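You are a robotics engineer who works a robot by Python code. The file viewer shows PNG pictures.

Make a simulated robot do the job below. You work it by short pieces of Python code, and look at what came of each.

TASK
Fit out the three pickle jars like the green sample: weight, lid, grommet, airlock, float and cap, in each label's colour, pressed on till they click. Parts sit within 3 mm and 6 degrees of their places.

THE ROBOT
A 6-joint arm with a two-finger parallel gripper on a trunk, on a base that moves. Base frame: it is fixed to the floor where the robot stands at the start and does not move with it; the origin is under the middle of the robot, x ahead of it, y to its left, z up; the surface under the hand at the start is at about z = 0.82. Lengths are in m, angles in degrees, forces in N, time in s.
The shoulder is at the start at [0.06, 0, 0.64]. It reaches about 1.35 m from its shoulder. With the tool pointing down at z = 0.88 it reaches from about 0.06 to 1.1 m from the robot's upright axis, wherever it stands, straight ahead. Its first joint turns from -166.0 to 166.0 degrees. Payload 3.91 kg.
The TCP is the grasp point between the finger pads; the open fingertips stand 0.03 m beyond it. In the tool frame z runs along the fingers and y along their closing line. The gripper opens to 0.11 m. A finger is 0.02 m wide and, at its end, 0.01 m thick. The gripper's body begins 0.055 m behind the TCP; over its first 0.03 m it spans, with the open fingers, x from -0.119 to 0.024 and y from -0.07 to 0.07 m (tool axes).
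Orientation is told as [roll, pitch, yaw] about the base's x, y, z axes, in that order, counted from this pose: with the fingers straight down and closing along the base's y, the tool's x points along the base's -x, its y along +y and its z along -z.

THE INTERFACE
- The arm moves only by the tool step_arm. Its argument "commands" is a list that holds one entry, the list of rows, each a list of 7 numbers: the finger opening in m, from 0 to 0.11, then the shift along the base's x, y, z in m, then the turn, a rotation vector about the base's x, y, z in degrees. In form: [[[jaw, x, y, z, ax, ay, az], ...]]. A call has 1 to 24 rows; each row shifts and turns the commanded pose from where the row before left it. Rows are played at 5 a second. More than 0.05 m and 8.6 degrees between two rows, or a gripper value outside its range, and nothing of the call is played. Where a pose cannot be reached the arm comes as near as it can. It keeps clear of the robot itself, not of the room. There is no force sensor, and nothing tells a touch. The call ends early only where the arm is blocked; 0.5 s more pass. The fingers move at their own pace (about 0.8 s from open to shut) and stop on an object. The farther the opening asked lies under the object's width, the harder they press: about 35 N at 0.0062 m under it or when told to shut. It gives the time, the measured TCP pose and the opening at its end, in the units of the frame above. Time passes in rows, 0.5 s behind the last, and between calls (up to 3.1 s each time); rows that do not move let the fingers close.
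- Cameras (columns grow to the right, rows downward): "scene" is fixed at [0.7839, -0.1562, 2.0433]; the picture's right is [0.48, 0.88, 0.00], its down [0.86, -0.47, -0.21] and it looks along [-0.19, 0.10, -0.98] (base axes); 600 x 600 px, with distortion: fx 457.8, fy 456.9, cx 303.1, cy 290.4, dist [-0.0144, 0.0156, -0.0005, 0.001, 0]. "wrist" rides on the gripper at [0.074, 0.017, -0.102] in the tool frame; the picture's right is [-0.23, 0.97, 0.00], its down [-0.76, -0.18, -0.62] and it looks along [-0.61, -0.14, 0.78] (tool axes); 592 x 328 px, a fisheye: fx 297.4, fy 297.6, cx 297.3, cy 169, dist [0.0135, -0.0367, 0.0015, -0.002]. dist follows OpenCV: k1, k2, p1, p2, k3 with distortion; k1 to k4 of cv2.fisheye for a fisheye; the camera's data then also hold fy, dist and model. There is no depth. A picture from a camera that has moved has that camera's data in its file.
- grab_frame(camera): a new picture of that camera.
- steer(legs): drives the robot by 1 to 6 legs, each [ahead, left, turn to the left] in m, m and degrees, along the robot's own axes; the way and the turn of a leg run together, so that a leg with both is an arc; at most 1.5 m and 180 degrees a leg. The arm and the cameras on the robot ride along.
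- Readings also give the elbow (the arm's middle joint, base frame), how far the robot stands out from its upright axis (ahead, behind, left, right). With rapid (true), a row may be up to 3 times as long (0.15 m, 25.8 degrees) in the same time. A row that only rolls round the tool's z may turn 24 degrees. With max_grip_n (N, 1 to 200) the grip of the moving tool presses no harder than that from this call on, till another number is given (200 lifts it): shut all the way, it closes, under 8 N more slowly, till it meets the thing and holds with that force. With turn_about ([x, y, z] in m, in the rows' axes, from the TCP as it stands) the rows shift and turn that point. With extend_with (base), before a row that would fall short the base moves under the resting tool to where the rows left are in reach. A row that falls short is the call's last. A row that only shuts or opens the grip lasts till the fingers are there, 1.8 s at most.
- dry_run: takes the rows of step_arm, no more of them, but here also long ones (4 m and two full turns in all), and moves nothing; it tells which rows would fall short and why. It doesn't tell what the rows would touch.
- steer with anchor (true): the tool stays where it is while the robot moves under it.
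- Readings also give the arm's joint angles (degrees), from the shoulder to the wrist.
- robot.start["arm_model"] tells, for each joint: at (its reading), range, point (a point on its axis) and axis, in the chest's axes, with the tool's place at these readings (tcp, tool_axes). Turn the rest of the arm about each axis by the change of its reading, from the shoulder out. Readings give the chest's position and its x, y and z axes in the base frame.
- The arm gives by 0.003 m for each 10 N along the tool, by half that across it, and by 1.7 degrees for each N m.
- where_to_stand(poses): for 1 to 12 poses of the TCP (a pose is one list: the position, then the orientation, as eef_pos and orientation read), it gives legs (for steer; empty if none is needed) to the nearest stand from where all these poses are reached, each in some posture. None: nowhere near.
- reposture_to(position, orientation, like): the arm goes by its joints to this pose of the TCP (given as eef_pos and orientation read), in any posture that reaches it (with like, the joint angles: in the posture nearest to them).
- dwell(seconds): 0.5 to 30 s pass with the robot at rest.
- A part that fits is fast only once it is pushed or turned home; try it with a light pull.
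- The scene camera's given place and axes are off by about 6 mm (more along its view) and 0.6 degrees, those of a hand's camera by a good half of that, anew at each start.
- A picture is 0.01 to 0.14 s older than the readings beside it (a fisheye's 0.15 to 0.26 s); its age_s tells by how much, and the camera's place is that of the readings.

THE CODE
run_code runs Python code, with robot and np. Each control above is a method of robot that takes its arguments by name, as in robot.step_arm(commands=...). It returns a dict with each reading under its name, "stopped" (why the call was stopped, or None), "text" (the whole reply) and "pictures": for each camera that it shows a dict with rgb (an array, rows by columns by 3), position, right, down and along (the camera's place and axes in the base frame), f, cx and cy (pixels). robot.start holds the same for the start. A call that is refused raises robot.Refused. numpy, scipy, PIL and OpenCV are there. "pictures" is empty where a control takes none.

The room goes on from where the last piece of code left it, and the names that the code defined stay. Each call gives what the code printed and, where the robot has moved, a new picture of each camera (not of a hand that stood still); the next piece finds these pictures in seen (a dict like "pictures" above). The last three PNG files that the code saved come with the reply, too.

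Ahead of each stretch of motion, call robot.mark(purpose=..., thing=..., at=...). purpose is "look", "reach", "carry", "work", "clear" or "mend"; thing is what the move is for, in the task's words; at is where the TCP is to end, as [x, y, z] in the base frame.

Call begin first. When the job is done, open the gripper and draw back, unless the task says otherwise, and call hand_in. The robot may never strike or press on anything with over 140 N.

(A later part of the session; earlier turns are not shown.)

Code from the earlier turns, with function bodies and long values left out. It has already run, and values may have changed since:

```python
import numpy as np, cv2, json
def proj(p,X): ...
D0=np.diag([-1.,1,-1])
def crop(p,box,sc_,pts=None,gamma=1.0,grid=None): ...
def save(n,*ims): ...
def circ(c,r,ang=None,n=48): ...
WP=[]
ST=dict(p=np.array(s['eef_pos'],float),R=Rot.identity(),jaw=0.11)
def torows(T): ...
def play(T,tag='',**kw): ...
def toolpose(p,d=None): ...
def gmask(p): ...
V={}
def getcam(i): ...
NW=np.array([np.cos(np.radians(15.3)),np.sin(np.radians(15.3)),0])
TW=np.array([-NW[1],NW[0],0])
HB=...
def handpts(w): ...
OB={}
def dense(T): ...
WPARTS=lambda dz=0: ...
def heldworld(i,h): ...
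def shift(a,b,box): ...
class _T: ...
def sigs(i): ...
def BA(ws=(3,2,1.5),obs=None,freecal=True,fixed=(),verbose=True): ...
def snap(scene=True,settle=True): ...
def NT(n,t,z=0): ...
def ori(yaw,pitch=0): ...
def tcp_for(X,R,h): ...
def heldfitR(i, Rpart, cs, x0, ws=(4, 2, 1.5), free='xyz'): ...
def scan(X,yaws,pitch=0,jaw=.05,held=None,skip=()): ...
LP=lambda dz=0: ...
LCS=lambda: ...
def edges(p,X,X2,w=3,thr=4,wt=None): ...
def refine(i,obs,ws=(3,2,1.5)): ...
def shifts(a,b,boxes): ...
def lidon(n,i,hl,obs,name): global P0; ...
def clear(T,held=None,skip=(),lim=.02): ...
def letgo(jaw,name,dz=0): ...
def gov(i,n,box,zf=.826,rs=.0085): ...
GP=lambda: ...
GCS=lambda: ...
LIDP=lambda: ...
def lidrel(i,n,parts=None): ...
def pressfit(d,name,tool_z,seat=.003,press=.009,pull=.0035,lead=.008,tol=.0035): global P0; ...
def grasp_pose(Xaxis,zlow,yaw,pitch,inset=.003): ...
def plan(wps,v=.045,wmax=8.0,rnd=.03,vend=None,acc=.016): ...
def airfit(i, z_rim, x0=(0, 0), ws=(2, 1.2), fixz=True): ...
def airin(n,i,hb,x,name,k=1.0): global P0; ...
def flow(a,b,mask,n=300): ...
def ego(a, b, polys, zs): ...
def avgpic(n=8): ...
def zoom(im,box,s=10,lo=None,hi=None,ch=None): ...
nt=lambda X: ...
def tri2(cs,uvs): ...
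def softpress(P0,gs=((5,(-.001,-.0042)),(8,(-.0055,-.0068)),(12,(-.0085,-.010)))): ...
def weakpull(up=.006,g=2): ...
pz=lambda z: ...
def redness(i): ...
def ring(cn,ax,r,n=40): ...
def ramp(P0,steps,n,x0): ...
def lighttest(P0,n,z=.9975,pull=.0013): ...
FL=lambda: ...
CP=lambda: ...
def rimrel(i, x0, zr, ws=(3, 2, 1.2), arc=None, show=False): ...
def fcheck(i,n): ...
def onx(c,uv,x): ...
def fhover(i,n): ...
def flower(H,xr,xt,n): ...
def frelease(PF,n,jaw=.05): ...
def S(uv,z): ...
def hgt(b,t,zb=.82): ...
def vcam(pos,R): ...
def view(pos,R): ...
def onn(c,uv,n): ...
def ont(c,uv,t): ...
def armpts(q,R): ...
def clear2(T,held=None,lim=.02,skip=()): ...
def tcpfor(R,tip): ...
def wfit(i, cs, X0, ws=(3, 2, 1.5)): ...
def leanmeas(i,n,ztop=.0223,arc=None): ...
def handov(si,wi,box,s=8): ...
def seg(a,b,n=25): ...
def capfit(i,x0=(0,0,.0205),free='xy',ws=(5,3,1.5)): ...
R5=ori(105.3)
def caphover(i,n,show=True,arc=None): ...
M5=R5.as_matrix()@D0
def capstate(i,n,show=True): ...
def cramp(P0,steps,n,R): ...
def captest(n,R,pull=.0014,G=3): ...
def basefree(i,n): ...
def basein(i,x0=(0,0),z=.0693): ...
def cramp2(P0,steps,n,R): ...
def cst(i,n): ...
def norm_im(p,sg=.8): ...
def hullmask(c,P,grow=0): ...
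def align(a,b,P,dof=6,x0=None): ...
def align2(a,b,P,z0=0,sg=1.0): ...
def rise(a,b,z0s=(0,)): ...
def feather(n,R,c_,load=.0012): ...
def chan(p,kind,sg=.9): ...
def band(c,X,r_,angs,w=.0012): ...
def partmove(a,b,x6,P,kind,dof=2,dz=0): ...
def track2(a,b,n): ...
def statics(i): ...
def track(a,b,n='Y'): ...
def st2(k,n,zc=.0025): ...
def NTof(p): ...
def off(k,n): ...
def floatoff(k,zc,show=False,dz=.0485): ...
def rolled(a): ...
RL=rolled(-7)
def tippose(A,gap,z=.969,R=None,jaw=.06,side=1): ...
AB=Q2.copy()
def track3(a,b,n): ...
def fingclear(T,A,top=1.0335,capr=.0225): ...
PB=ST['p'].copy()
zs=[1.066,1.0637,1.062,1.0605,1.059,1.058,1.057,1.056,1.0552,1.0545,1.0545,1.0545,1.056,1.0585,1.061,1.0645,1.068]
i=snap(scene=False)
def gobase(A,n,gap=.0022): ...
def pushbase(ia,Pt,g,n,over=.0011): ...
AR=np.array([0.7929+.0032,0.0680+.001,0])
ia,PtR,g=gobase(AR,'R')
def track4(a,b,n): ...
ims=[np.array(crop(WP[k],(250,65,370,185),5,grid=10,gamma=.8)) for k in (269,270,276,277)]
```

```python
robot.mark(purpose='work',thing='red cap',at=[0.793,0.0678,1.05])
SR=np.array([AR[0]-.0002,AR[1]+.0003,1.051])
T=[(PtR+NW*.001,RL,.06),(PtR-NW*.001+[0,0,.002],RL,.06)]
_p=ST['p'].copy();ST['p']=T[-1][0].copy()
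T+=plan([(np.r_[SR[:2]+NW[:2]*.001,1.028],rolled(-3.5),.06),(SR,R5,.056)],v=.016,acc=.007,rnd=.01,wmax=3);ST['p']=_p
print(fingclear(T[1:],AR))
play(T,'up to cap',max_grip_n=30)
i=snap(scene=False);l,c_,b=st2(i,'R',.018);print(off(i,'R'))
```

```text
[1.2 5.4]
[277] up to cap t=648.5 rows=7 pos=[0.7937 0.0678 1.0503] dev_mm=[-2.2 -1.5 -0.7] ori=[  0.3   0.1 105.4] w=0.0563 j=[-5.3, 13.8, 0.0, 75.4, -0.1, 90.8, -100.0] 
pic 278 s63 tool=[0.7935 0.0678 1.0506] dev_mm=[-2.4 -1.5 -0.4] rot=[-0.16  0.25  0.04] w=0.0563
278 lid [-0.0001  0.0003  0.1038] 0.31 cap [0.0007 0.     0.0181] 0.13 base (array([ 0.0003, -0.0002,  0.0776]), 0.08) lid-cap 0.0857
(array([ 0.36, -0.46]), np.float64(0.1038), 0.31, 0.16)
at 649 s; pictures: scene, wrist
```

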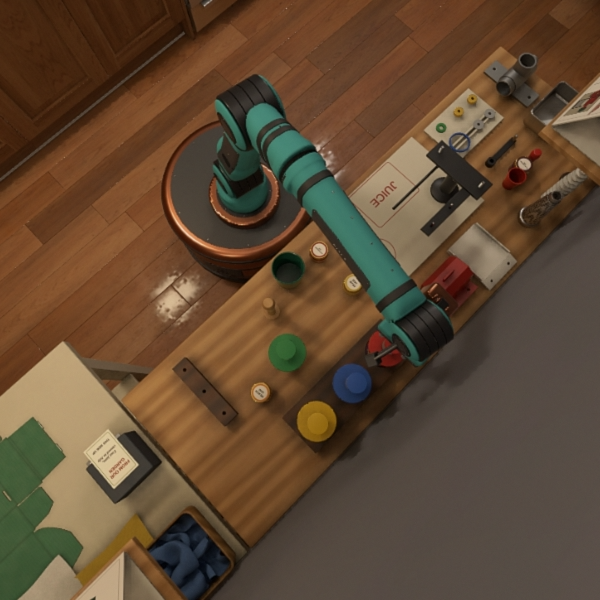

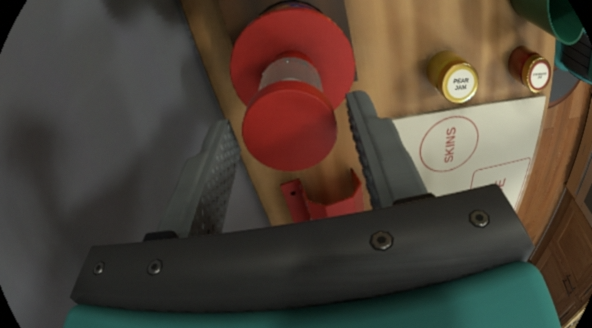

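```python
robot.mark(purpose='mend',thing='red grommet',at=[0.793,0.0678,1.085])
SR=SR+M5@np.array([.0003,-.0002,0])
play([(SR,R5,.048),(SR,R5,0.)]+[(SR+[0,0,z],R5,0.) for z in (.001,.0025,.005,.012,.022,.030,.034)],'lift clear',max_grip_n=4)
i=snap(scene=False);l,c_,b=st2(i,'R',.018)
save('a.png',crop(WP[i],(225,5,355,180),6,grid=10,gamma=.7))
```

```text
[278] lift clear t=652.1 rows=9 pos=[0.7945 0.0685 1.0844] dev_mm=[-1.7 -0.6 -0.6] ori=[  0.4   0.  105.4] w=0.0441 j=[-5.3, 14.2, 0.0, 71.2, 0.0, 94.7, -100.0] 
pic 279 s63 tool=[0.7936 0.0683 1.0844] dev_mm=[-2.5 -0.8 -0.6] rot=[-0.12  0.31  0.04] w=0.0441
279 lid [-0.0001 -0.0004  0.139 ] 0.32 cap [0.0007 0.0002 0.018 ] 0.21 base (array([0.0003, 0.0002, 0.0775]), 0.18) lid-cap 0.1211
at 653 s; pictures: scene, wrist, a.png
```

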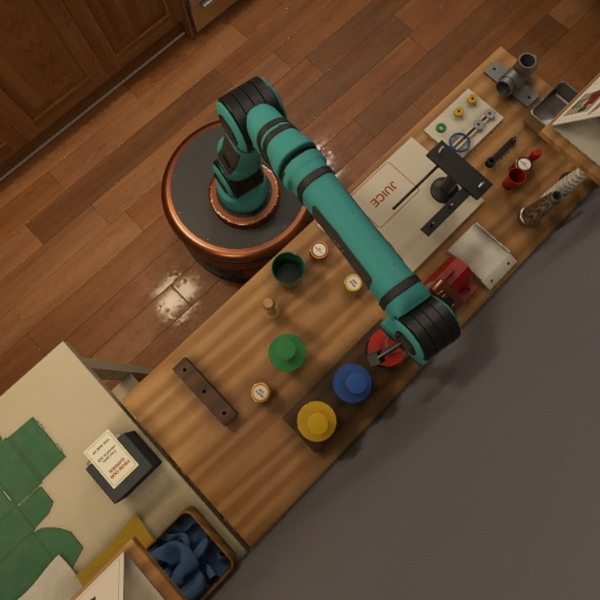

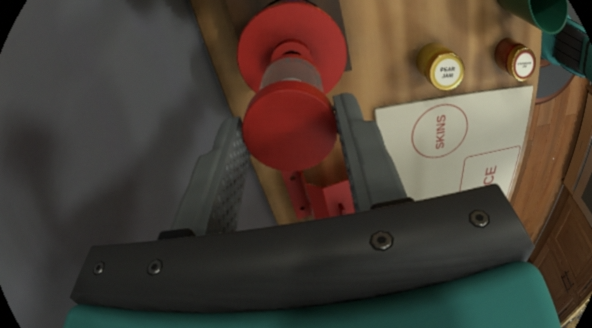

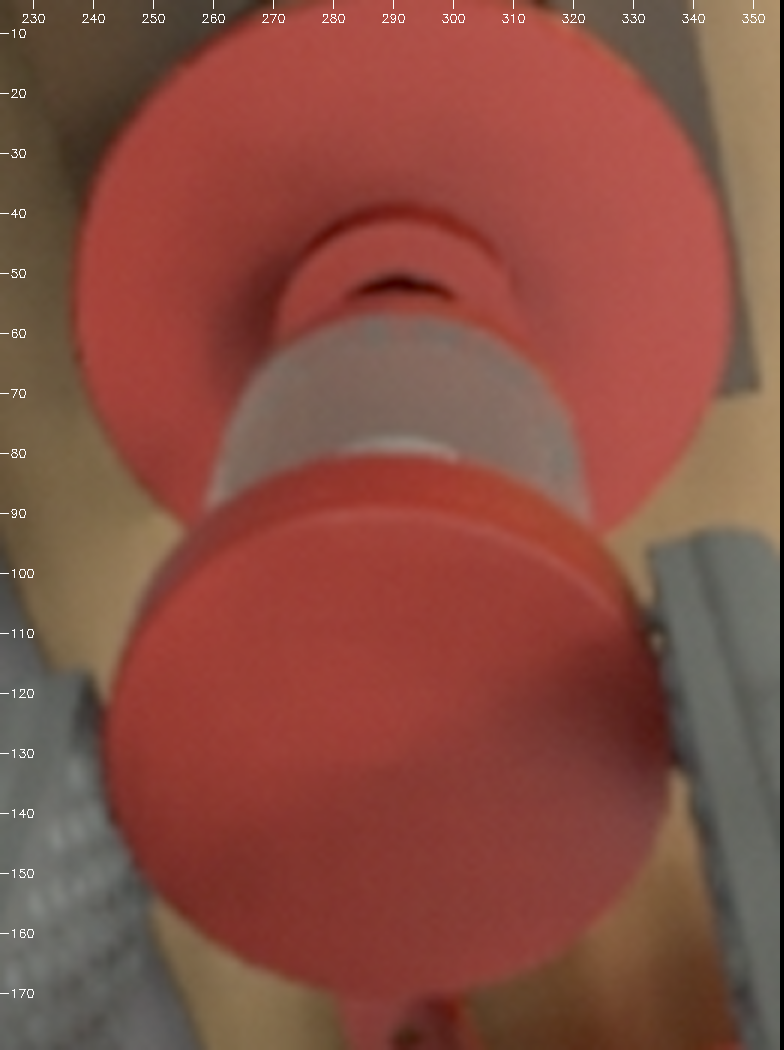

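```python
robot.mark(purpose='mend',thing='red grommet',at=[0.793,0.0678,1.051])
SR=SR+M5@np.array([-.0001,-.0004,0])
play([(SR+[0,0,z],R5,0.) for z in (.028,.020,.014,.011,.0095)],'lower',max_grip_n=4)
i=snap(scene=False);l,c_,b=st2(i,'R',.018)
```

```text
[279] lower t=654.2 rows=5 pos=[0.7941 0.067  1.0598] dev_mm=[-2.4 -2.3 -0.7] ori=[  0.4   0.  105.4] w=0.0441 j=[-5.3, 14.0, 0.0, 74.0, -0.1, 92.1, -100.0] 
pic 280 s63 tool=[0.7941 0.0677 1.0603] dev_mm=[-2.4 -1.5 -0.2] rot=[-0.08  0.36  0.02] w=0.0441
280 lid [0.0001 0.0008 0.1123] 0.25 cap [0.0006 0.0001 0.0183] 0.13 base (array([0.0002, 0.0001, 0.0778]), 0.17) lid-cap 0.094
at 655 s; pictures: scene, wrist
```

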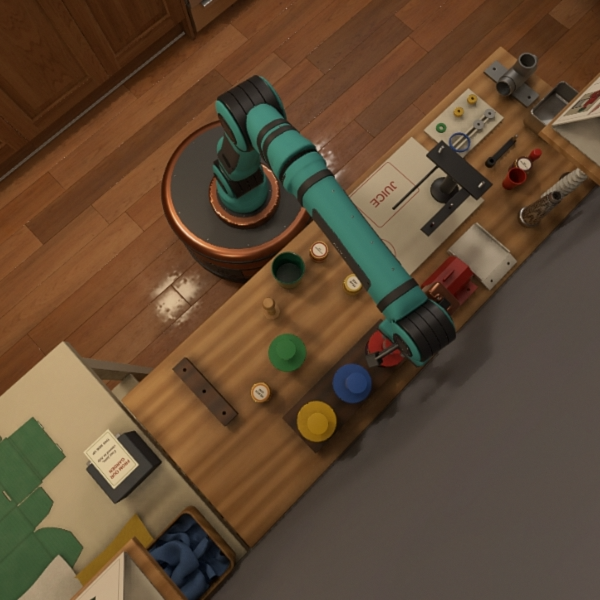

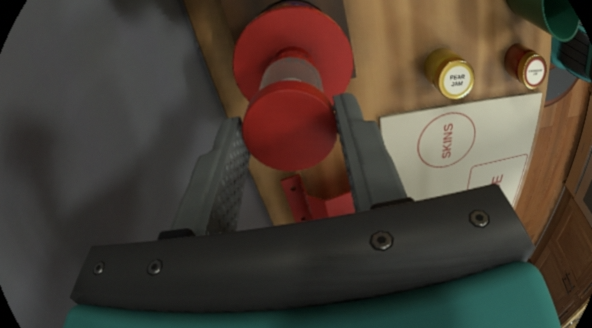

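```python
SR=SR+M5@np.array([0,.00035,0])
play([(SR+[0,0,z],R5,0.) for z in (.008,.006,.004,.0022)],'enter',max_grip_n=4)
i=snap(scene=False);l,c_,b=st2(i,'R',.018);print(off(i,'R'))
```

```text
[280] enter t=656.0 rows=4 pos=[0.7953 0.068  1.0525] dev_mm=[-0.9 -1.2 -0.7] ori=[  0.3   0.  105.3] w=0.0441 j=[-5.3, 13.9, 0.0, 74.9, -0.1, 91.4, -100.0] 
pic 281 s63 tool=[0.7945 0.0674 1.053 ] dev_mm=[-1.7 -1.8 -0.2] rot=[-0.14  0.39  0.  ] w=0.0441
281 lid [-0.0001  0.0005  0.1059] 0.29 cap [0.0006 0.0001 0.0183] 0.13 base (array([0.0002, 0.0002, 0.0778]), 0.17) lid-cap 0.0875
(array([-0.25, -0.46]), np.float64(0.1059), 0.29, 0.17)
at 657 s; pictures: scene, wrist
```

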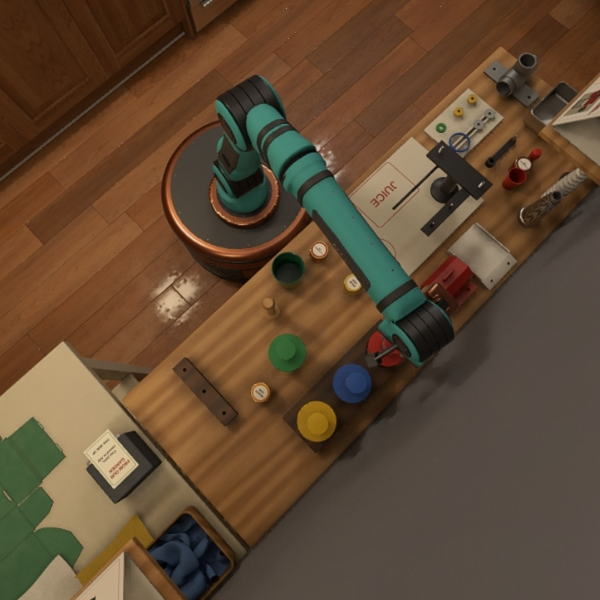

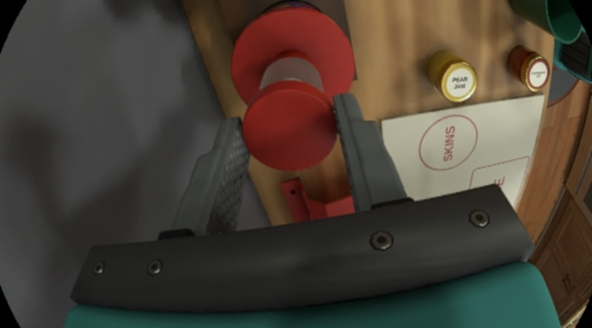

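```python
SR=SR+M5@np.array([.0003,.00035,0])
robot.mark(purpose='work',thing='red grommet',at=[0.7935,0.0678,1.048])
zs=(.0022,.0022,.0012,0.,-.001,-.002,-.003,-.004,-.005,-.006,-.0065,-.0065,-.0065)
T=[(SR+[0,0,z],R5,0.) for z in zs]+[(SR+[0,0,-.004],R5,0.),(SR+[0,0,-.002],R5,0.),(SR+[0,0,-.002],R5,.056)]
play(T,'limited press',max_grip_n=8)
i=snap(scene=False);l,c_,b=st2(i,'R',.016);print(off(i,'R'))
```

```text
[281] limited press t=660.2 rows=16 pos=[0.7938 0.0672 1.0486] dev_mm=[-2.1 -1.6 -0.4] ori=[  0.1   0.  105.2] w=0.0558 j=[-5.3, 13.7, 0.0, 75.7, -0.1, 90.5, -100.0] 
pic 282 s63 tool=[0.7938 0.0678 1.0488] dev_mm=[-2.2 -1.  -0.2] rot=[-0.09  0.14 -0.03] w=0.0558
282 lid [-0.0003  0.0004  0.1016] 0.28 cap [0.0008 0.0003 0.0163] 0.13 base (array([0.0004, 0.0001, 0.0758]), 0.17) lid-cap 0.0853
(array([ 0.79, -0.25]), np.float64(0.1016), 0.28, 0.13)
at 661 s; pictures: scene, wrist
```

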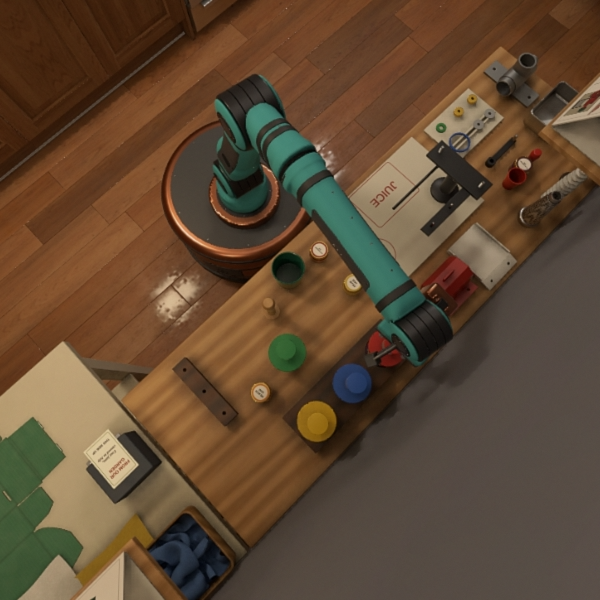

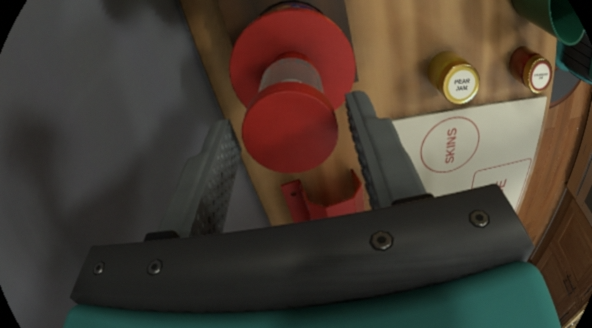

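```python
def gobase2(A,n,gap=.002):
    Pt=tippose(A,gap);P0=ST['p'].copy()
    T=plan([(np.r_[A[:2]+NW[:2]*.0005,1.03],rolled(-5),.06),(Pt+[0,0,.008]-NW*.001,RL,.06),(Pt,RL,.06)],v=.016,acc=.006,rnd=.01,wmax=3)
    print('finger clearance',fingclear(T,A))
    play(T,'beside base',max_grip_n=30)
    ia=snap(scene=False)
    X,rel,q=lidrel(ia,n,LIDP()[:3]);t,R=toolpose(WP[ia])
    tip=t+R@np.array([0,WP[ia]['e']['w']/2,.0293]);g=((X-tip)@NW)-.0186;print('lid',X,q,'gap',round(g*1e3,2),'t off',round(((X-tip)@TW)*1e3,2))
    return ia,Pt,g
robot.mark(purpose='work',thing='red grommet',at=[0.798,0.069,1.002])
AR=np.r_[SR[:2],0]
ia,PtR,g=gobase2(AR,'R')
if .0005<g<.004:
    D=g+.0008;play([(PtR+NW*d,RL,.06) for d in np.linspace(0,D,6)[1:]],'push base');ib=snap(scene=False);track4(ia,ib,'R')
```

```text
finger clearance [1.8 5.9]
[282] beside base t=662.3 rows=6 pos=[0.8001 0.0668 1.0019] dev_mm=[-1.2 -3.5  0.2] ori=[ -6.7   0.  105.2] w=0.0599 j=[-4.9, 11.6, 0.0, 83.5, 1.2, 78.1, -100.4] 
pic 283 s63 tool=[0.7993 0.0673 1.0013] dev_mm=[-2.  -2.9 -0.5] rot=[-0.08  0.3  -0.11] w=0.0599
lid [0.7931 0.0665 0.9471] 0.28 gap 1.53 t off 0.75
[283] push base t=664.0 rows=5 pos=[0.8003 0.068  1.0014] dev_mm=[-3.3 -2.9 -0.3] ori=[ -6.7   0.  105.2] w=0.06 j=[-5.0, 11.8, 0.0, 83.2, 1.2, 78.2, -100.4] 
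pic 284 s63 tool=[0.8007 0.069  1.001 ] dev_mm=[-2.9 -1.8 -0.7] rot=[-0.09  0.35 -0.13] w=0.0599
283 284 cmd 0.0 pose -0.27 moved [1.78 0.99 0.02] rot [ 0.05  0.01 -0.01] 0.39
      hand n,t [1.98 0.49] lid [0.01 0.03] base [0.54 0.02] float [ 0.5  -0.03] cap skirt [ 0.42 -0.08]
at 665 s; pictures: scene, wrist
```

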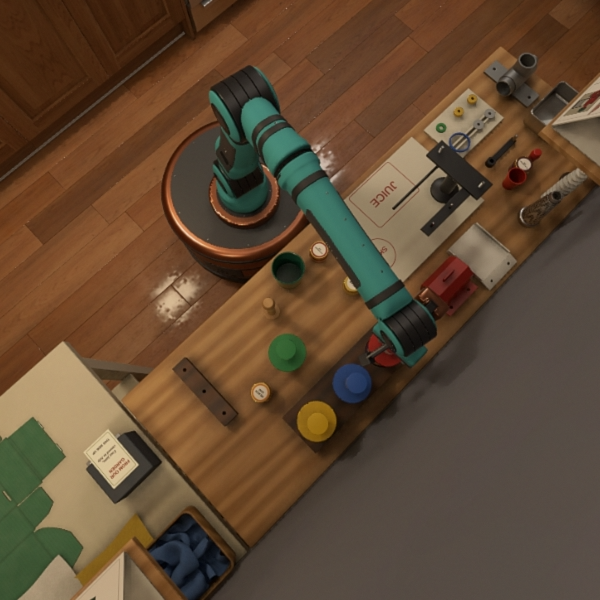

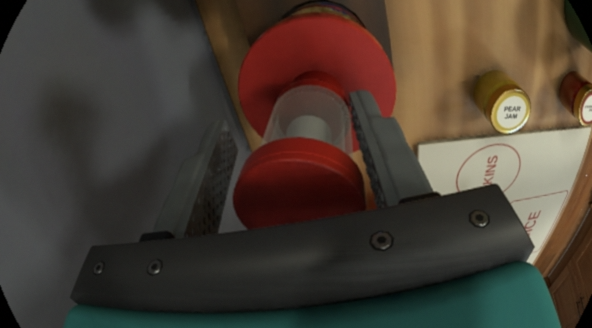

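```python
print({k:(np.round(v.min(0),3),np.round(v.max(0),3)) for k,v in HB.items()})
TH=35.
def lean(yaw=15.3,th=TH): return ori(yaw,-th)
def leanpose(A,zb,yaw=15.3,up=.008,beyond=.004):
    R=lean(yaw);M=R.as_matrix()@D0;h=np.array([np.cos(np.radians(yaw)),np.sin(np.radians(yaw)),0])
    tip=np.r_[A[:2],zb+up]+h*beyond
    return tip-M[:,2]*.0293,R
for nm,A,yaw in [('R',AR,15.3),('B',AB,15.3),('B',AB,5),('B',AB,-5),('Y',np.array([.8625,-.163,0]),15.3),('Y',np.array([.8625,-.163,0]),45.3),('Y',np.array([.8625,-.163,0]),60)]:
    P,R=leanpose(A,.9656,yaw);print(nm,yaw,P,clear([(P,R,.055)],skip=('a%sj'%nm,'j'+nm,'j%sc'%nm),lim=.035))
save('a.png',crop(WP[135],(200,20,400,220),4,grid=10,gamma=.7));save('b.png',crop(WP[136],(150,0,450,250),3,grid=20,gamma=.7))
```

```text
{'body': (array([-0.03 , -0.062, -0.135]), array([ 0.028,  0.062, -0.055])), 'bracket': (array([-0.119, -0.036, -0.135]), array([-0.024,  0.036, -0.055])), 'cam': (array([ 0.03 ,  0.003, -0.15 ]), array([ 0.094,  0.035, -0.088])), 'wrist': (array([-0.055, -0.055, -0.27 ]), array([ 0.055,  0.055, -0.13 ]))}
R 15.3 [0.7836 0.0654 0.9976] {}
B 15.3 [ 0.8161 -0.0511  0.9976] {}
B 5 [ 0.8157 -0.0488  0.9976] {}
B -5 [ 0.8157 -0.0466  0.9976] {('body', 'aRj'): (0.0314, 0)}
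Y 15.3 [ 0.8501 -0.1664  0.9976] {('cam', 'smptop'): (0.009, 0)}
Y 45.3 [ 0.8535 -0.1721  0.9976] {}
Y 60 [ 0.8561 -0.1741  0.9976] {}
at 665 s; pictures: a.png, b.png
```

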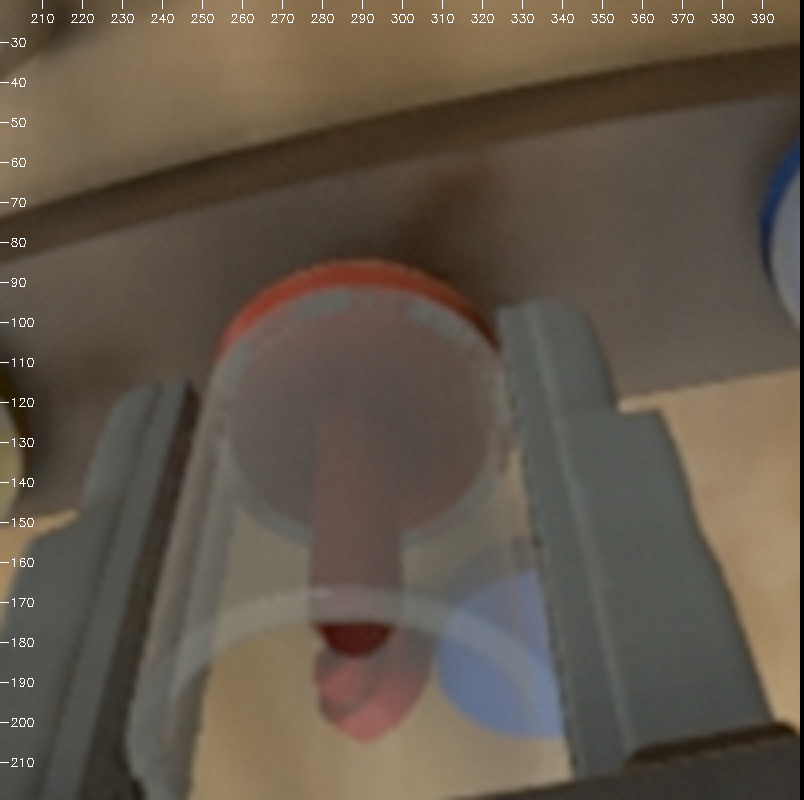

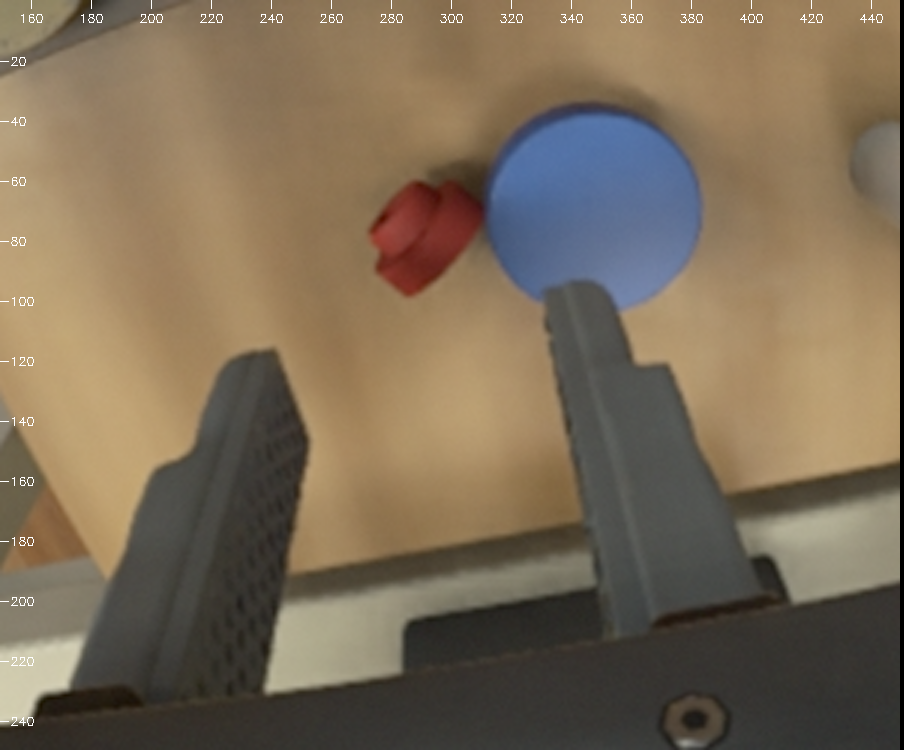

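```python
AR=np.array([0.7931+.0030,0.0668+.0018,0])
PG,RG=leanpose(AR,.9656);MG=RG.as_matrix()@D0
T=[(PtR+NW*.0005,RL,.06),(PtR-NW*.001+[0,0,.003],RL,.06)]
_p=ST['p'].copy();ST['p']=T[-1][0].copy()
T+=plan([(np.r_[AR[:2]+NW[:2]*.0005,1.03],rolled(-4),.06),(np.r_[AR[:2],1.085],R5,.06),(np.r_[AR[:2]-NW[:2]*.045,1.095],ori(62,-14),.06),(PG-MG[:,2]*.10,RG,.06),(PG-MG[:,2]*.012,RG,.058)],v=.04,acc=.012,rnd=.02,wmax=8.2,vend=.008);ST['p']=_p
print(len(T),fingclear(T[1:],AR),clear(dense(T),skip=('jR','jRc'),lim=.025))
for q,R,j in T:print(np.round(q,3),np.round(R.as_euler('xyz',degrees=True),1))
print(robot.dry_run(commands=[torows(T[:24])])['text'])
```

```text
21 [1.2 8.4] {('body', 'aRj'): (0.02, 0), ('bracket', 'aRj'): (0.0219, 0), ('fingers', 'aRj'): (-0.0065, 0)}
[0.802 0.07  1.002] [ -7.    0.  105.3]
[0.8   0.07  1.005] [ -7.    0.  105.3]
[0.799 0.069 1.016] [ -5.6   0.  105.3]
[0.797 0.069 1.04 ] [ -3.3   0.  105.3]
[0.796 0.069 1.075] [ -0.4   0.  105.3]
[0.789 0.067 1.087] [-0.7 -2.3 98.2]
[0.781 0.065 1.088] [-1.2 -4.8 90.6]
[0.774 0.062 1.09 ] [-1.3 -7.3 83. ]
[0.766 0.06  1.092] [-1.1 -9.8 75.3]
[0.758 0.058 1.094] [ -0.6 -12.3  67.6]
[0.752 0.056 1.094] [ -0.4 -14.9  60. ]
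[0.748 0.055 1.092] [ -1.5 -18.1  53.1]
[0.744 0.054 1.089] [ -2.1 -21.5  46. ]
[0.74  0.053 1.087] [ -2.4 -24.8  38.9]
[0.736 0.052 1.085] [ -2.2 -28.2  31.5]
[0.733 0.051 1.082] [ -1.4 -31.6  23.8]
[0.733 0.051 1.074] [ -0.1 -34.7  16. ]
[0.75  0.056 1.047] [  0.  -35.   15.3]
[0.764 0.06  1.027] [  0.  -35.   15.3]
[0.773 0.062 1.014] [  0.  -35.   15.3]
[0.777 0.063 1.007] [  0.  -35.   15.3]
every row is in reach
at 665 s; pictures: scene, wrist
```

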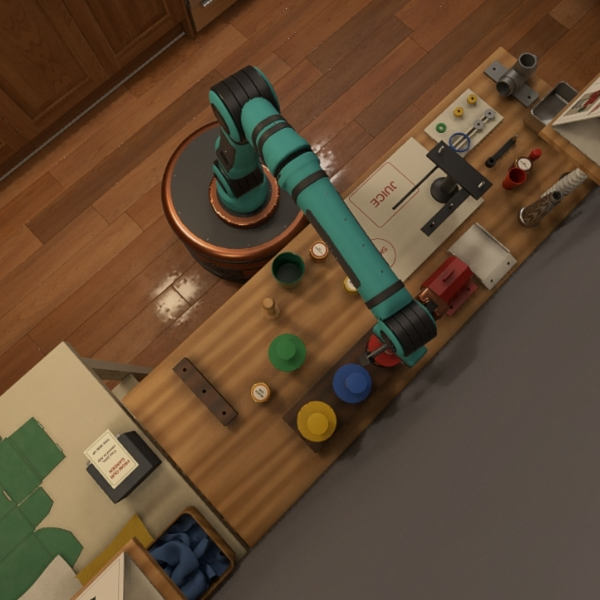

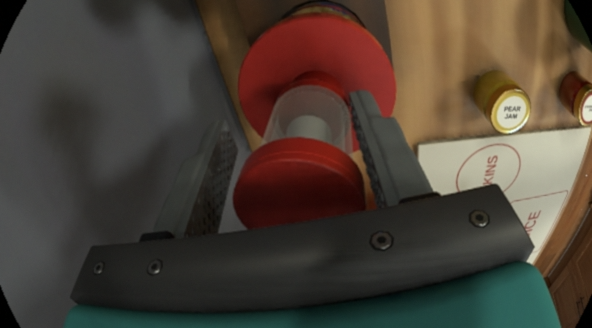

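```python
robot.mark(purpose='mend',thing='red grommet',at=list(np.round(PG,3)))
play(T,'lean in',max_grip_n=30)
i=snap(scene=False)
c=getcam(i);X=np.array([0.7931,0.0668,0])
pts=[proj(c,circ((X[0],X[1],z),r_,n=48)) for z,r_ in((.9466,.0448),(.9591,.016),(.9656,.0186),(.9727,.0186),(1.0215,.022),(1.0325,.022))]
save('a.png',crop(WP[i],(170,0,420,300),3.5,pts=pts,grid=20,gamma=.8))
save('b.png',crop(WP[i],(240,30,350,130),8,grid=10,gamma=.7))
```

```text
[284] lean in t=669.2 rows=21 pos=[0.7736 0.0616 1.0082] dev_mm=[-3.5 -1.8  0.8] ori=[ -0.1 -34.8  15.3] w=0.0581 j=[-3.0, 0.5, 0.0, 100.0, 9.7, 45.6, -17.0] 
pic 285 s63 tool=[0.7734 0.062  1.0082] dev_mm=[-3.7 -1.4  0.7] rot=[-0.1   0.19 -0.02] w=0.0581
at 670 s; pictures: scene, wrist, a.png, b.png
```

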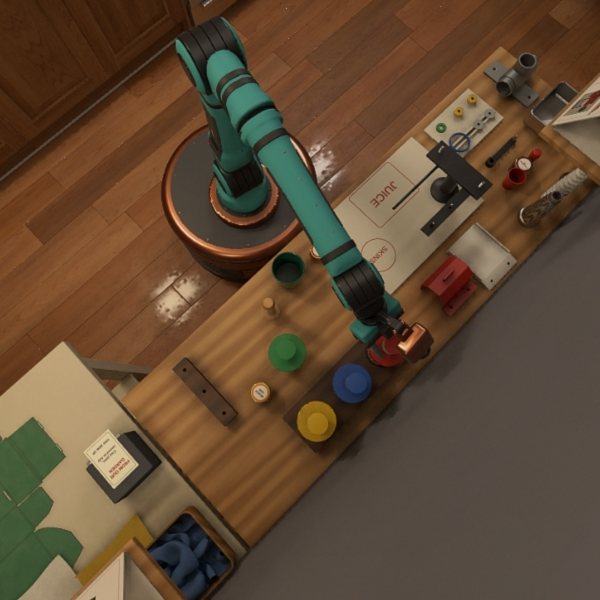

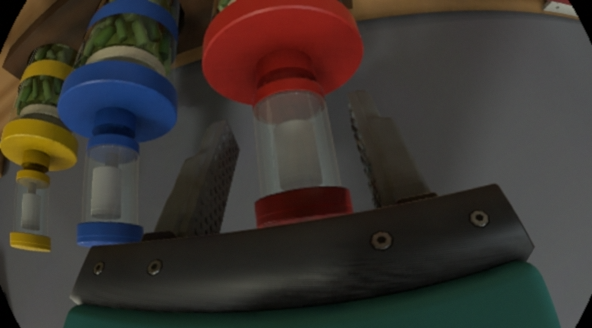

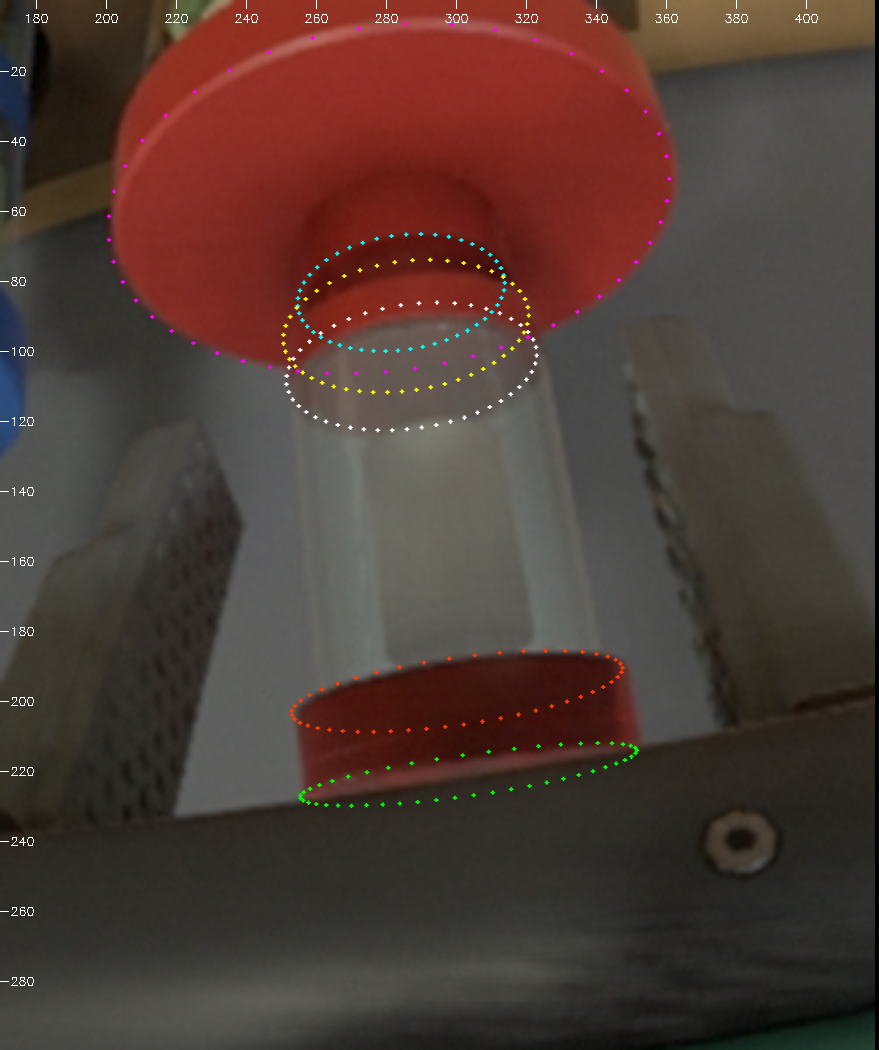

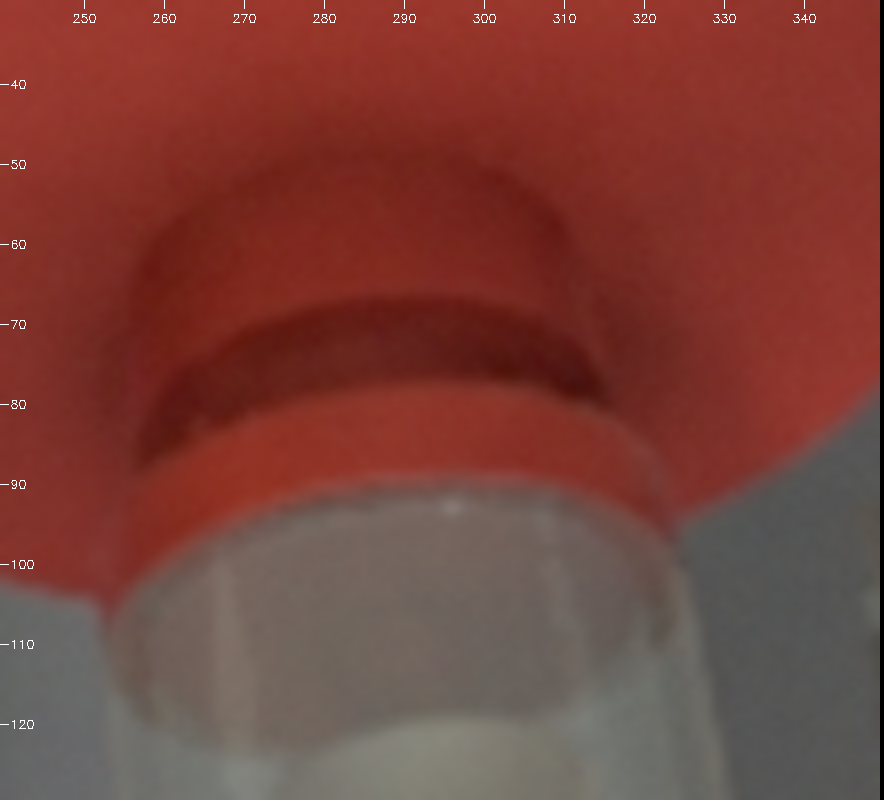

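```python
def up(im): return np.ascontiguousarray(np.array(im)[::-1,::-1])
def zc(k,box,s,g=.65,flip=True):
    im=WP[k]['rgb'][box[1]:box[3],box[0]:box[2]].astype(float)/255
    im=cv2.resize(im**g,None,fx=s,fy=s,interpolation=cv2.INTER_CUBIC);im=(np.clip(im,0,1)*255).astype(np.uint8)
    return up(im) if flip else im
save('a.png',zc(285,(0,50,190,260),5))
save('b.png',zc(285,(230,30,370,240),5))
```

```text
at 670 s; pictures: a.png, b.png
```

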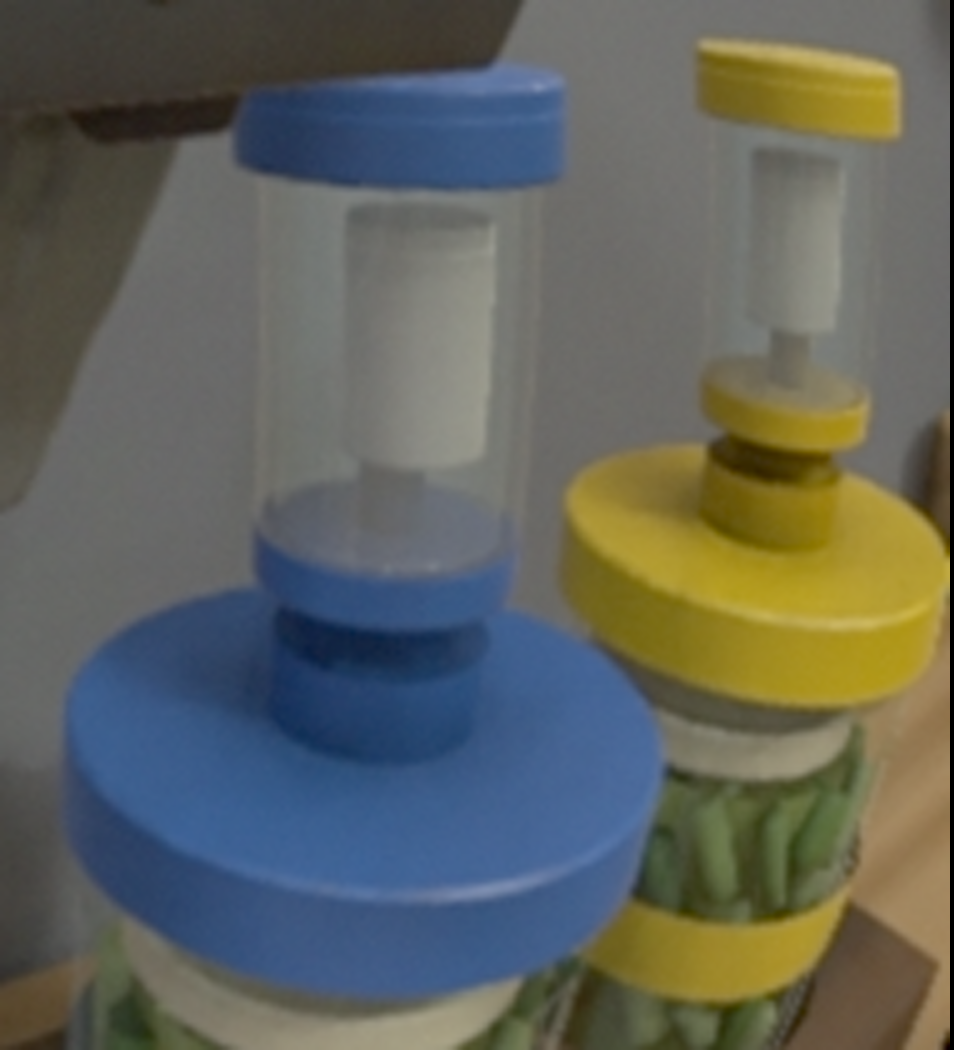

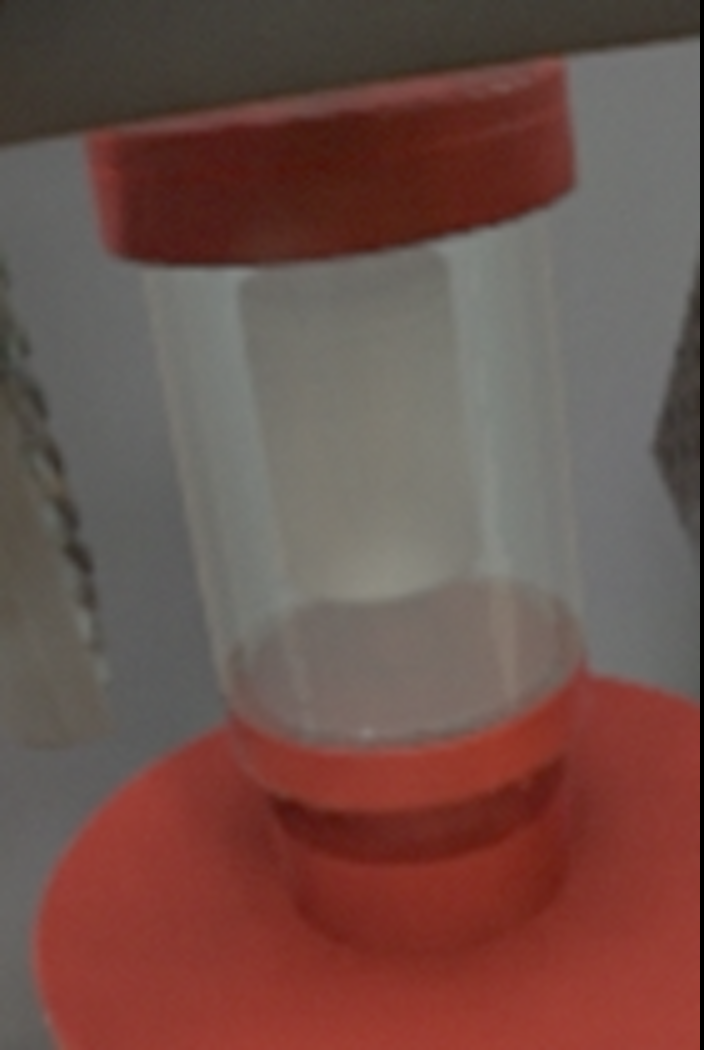

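```python
PG=PG+np.array([0,0,.0008])
play([(PG-MG[:,2]*.007,RG,.054),(PG-MG[:,2]*.003,RG,.048),(PG,RG,.043),(PG,RG,0.)],'lean grip',max_grip_n=4)
i=snap(scene=False);REF=i
save('a.png',zc(i,(200,0,400,250),4))
```

```text
[285] lean grip t=671.4 rows=4 pos=[0.7806 0.0631 0.9982] dev_mm=[-3.1 -2.1 -0.2] ori=[  0.2 -34.7  15.1] w=0.0379 j=[-3.0, 1.3, 0.0, 100.0, 10.1, 44.8, -17.2] 
pic 286 s63 tool=[0.7808 0.0638 0.9986] dev_mm=[-3.  -1.5  0.2] rot=[ 0.1   0.35 -0.07] w=0.0379
at 672 s; pictures: scene, wrist, a.png
```

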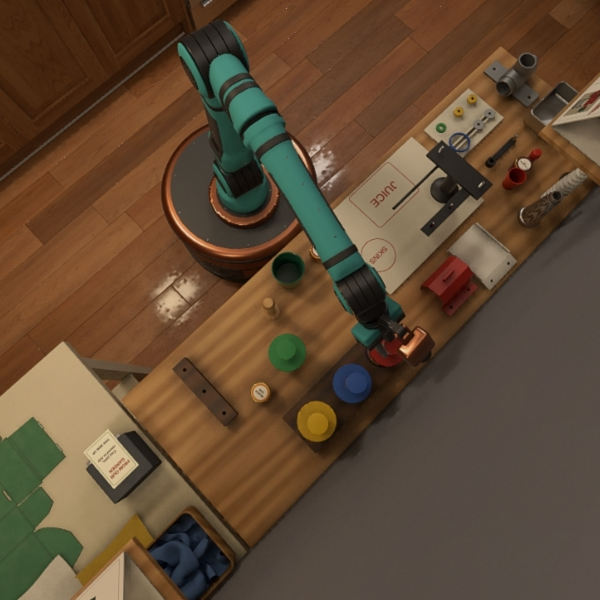

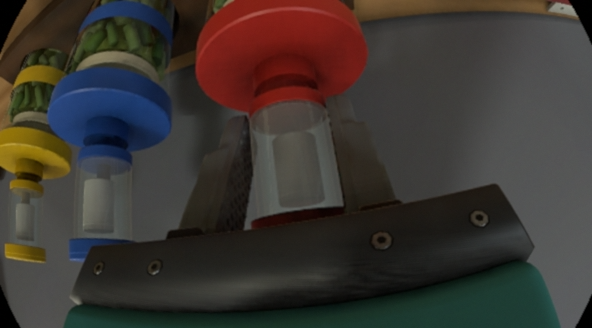

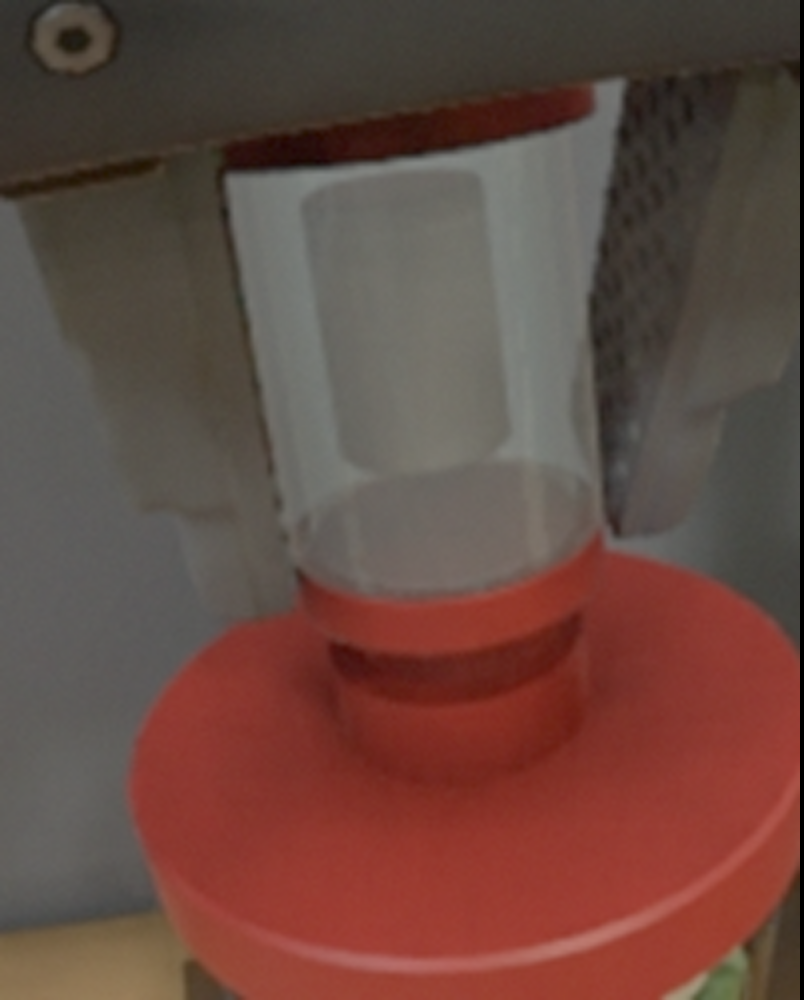

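```python
play([(PG+[0,0,z],RG,0.) for z in (.001,.003,.007,.015,.025,.031,.034)],'lift clear',max_grip_n=6)
i=snap(scene=False)
save('a.png',zc(i,(230,10,350,140),8,.55))
```

```text
[286] lift clear t=673.7 rows=7 pos=[0.781  0.0639 1.0322] dev_mm=[-2.7 -1.3 -0.2] ori=[  0.1 -34.7  15.1] w=0.0379 j=[-3.0, 1.1, 0.0, 96.8, 9.5, 48.3, -16.3] 
pic 287 s63 tool=[0.7812 0.0642 1.0325] dev_mm=[-2.6 -1.1  0.1] rot=[ 0.06  0.32 -0.12] w=0.0379
at 674 s; pictures: scene, wrist, a.png
```

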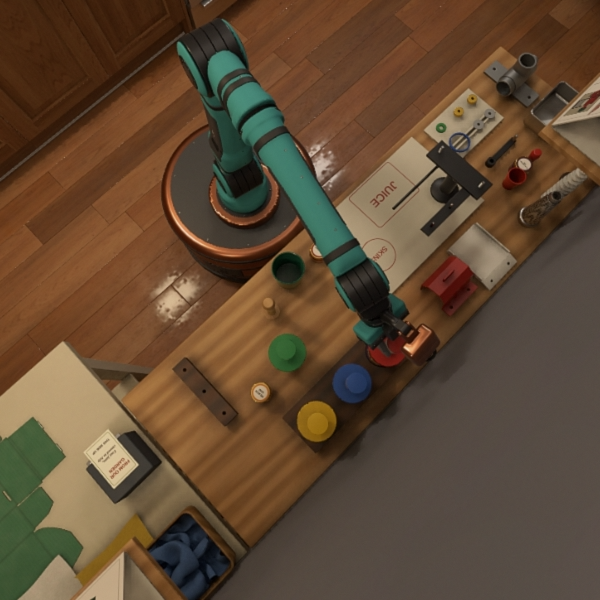

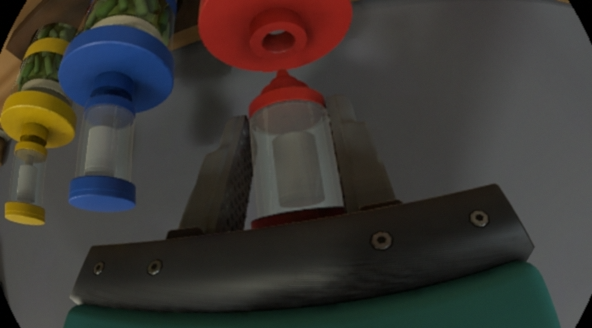

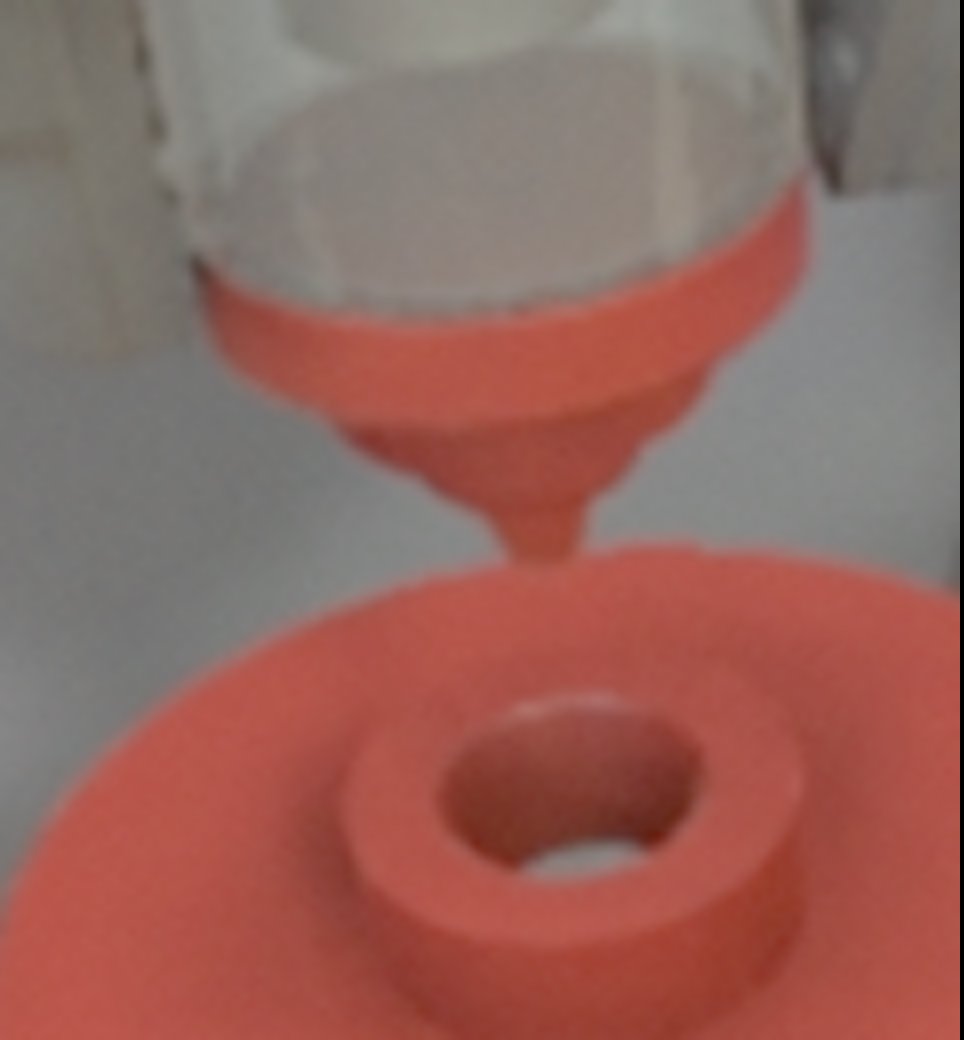

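```python
PS=PG-NW*.0005
play([(PS+[0,0,z],RG,0.) for z in (.028,.020,.014,.0105,.008,.006,.004,.0025,.0018)],'enter',max_grip_n=4)
i=snap(scene=False)
def align6(a,b,P,x0=None,kind='g'):
    ca=getcam(a);Mk=gmask(WP[a])&gmask(WP[b]);qa=proj(ca,P);m=(qa[:,0]>3)&(qa[:,0]<588)&(qa[:,1]>3)&(qa[:,1]<324);P,qa=P[m],qa[m];m=Mk[qa[:,1].astype(int),qa[:,0].astype(int)]>0;P,qa=P[m],qa[m]
    return len(P)
save('a.png',np.hstack([zc(REF,(240,40,340,130),6,.55),zc(i,(240,40,340,130),6,.55)]))
```

```text
[287] enter t=676.3 rows=9 pos=[0.7802 0.0642 1.    ] dev_mm=[-3.1 -0.9 -0.2] ori=[  0.1 -34.7  15.1] w=0.0379 j=[-3.1, 1.2, 0.0, 99.9, 10.0, 45.0, -17.1] 
pic 288 s63 tool=[0.7805 0.0646 1.0006] dev_mm=[-2.7 -0.5  0.4] rot=[ 0.1   0.27 -0.13] w=0.0379
at 677 s; pictures: scene, wrist, a.png
```

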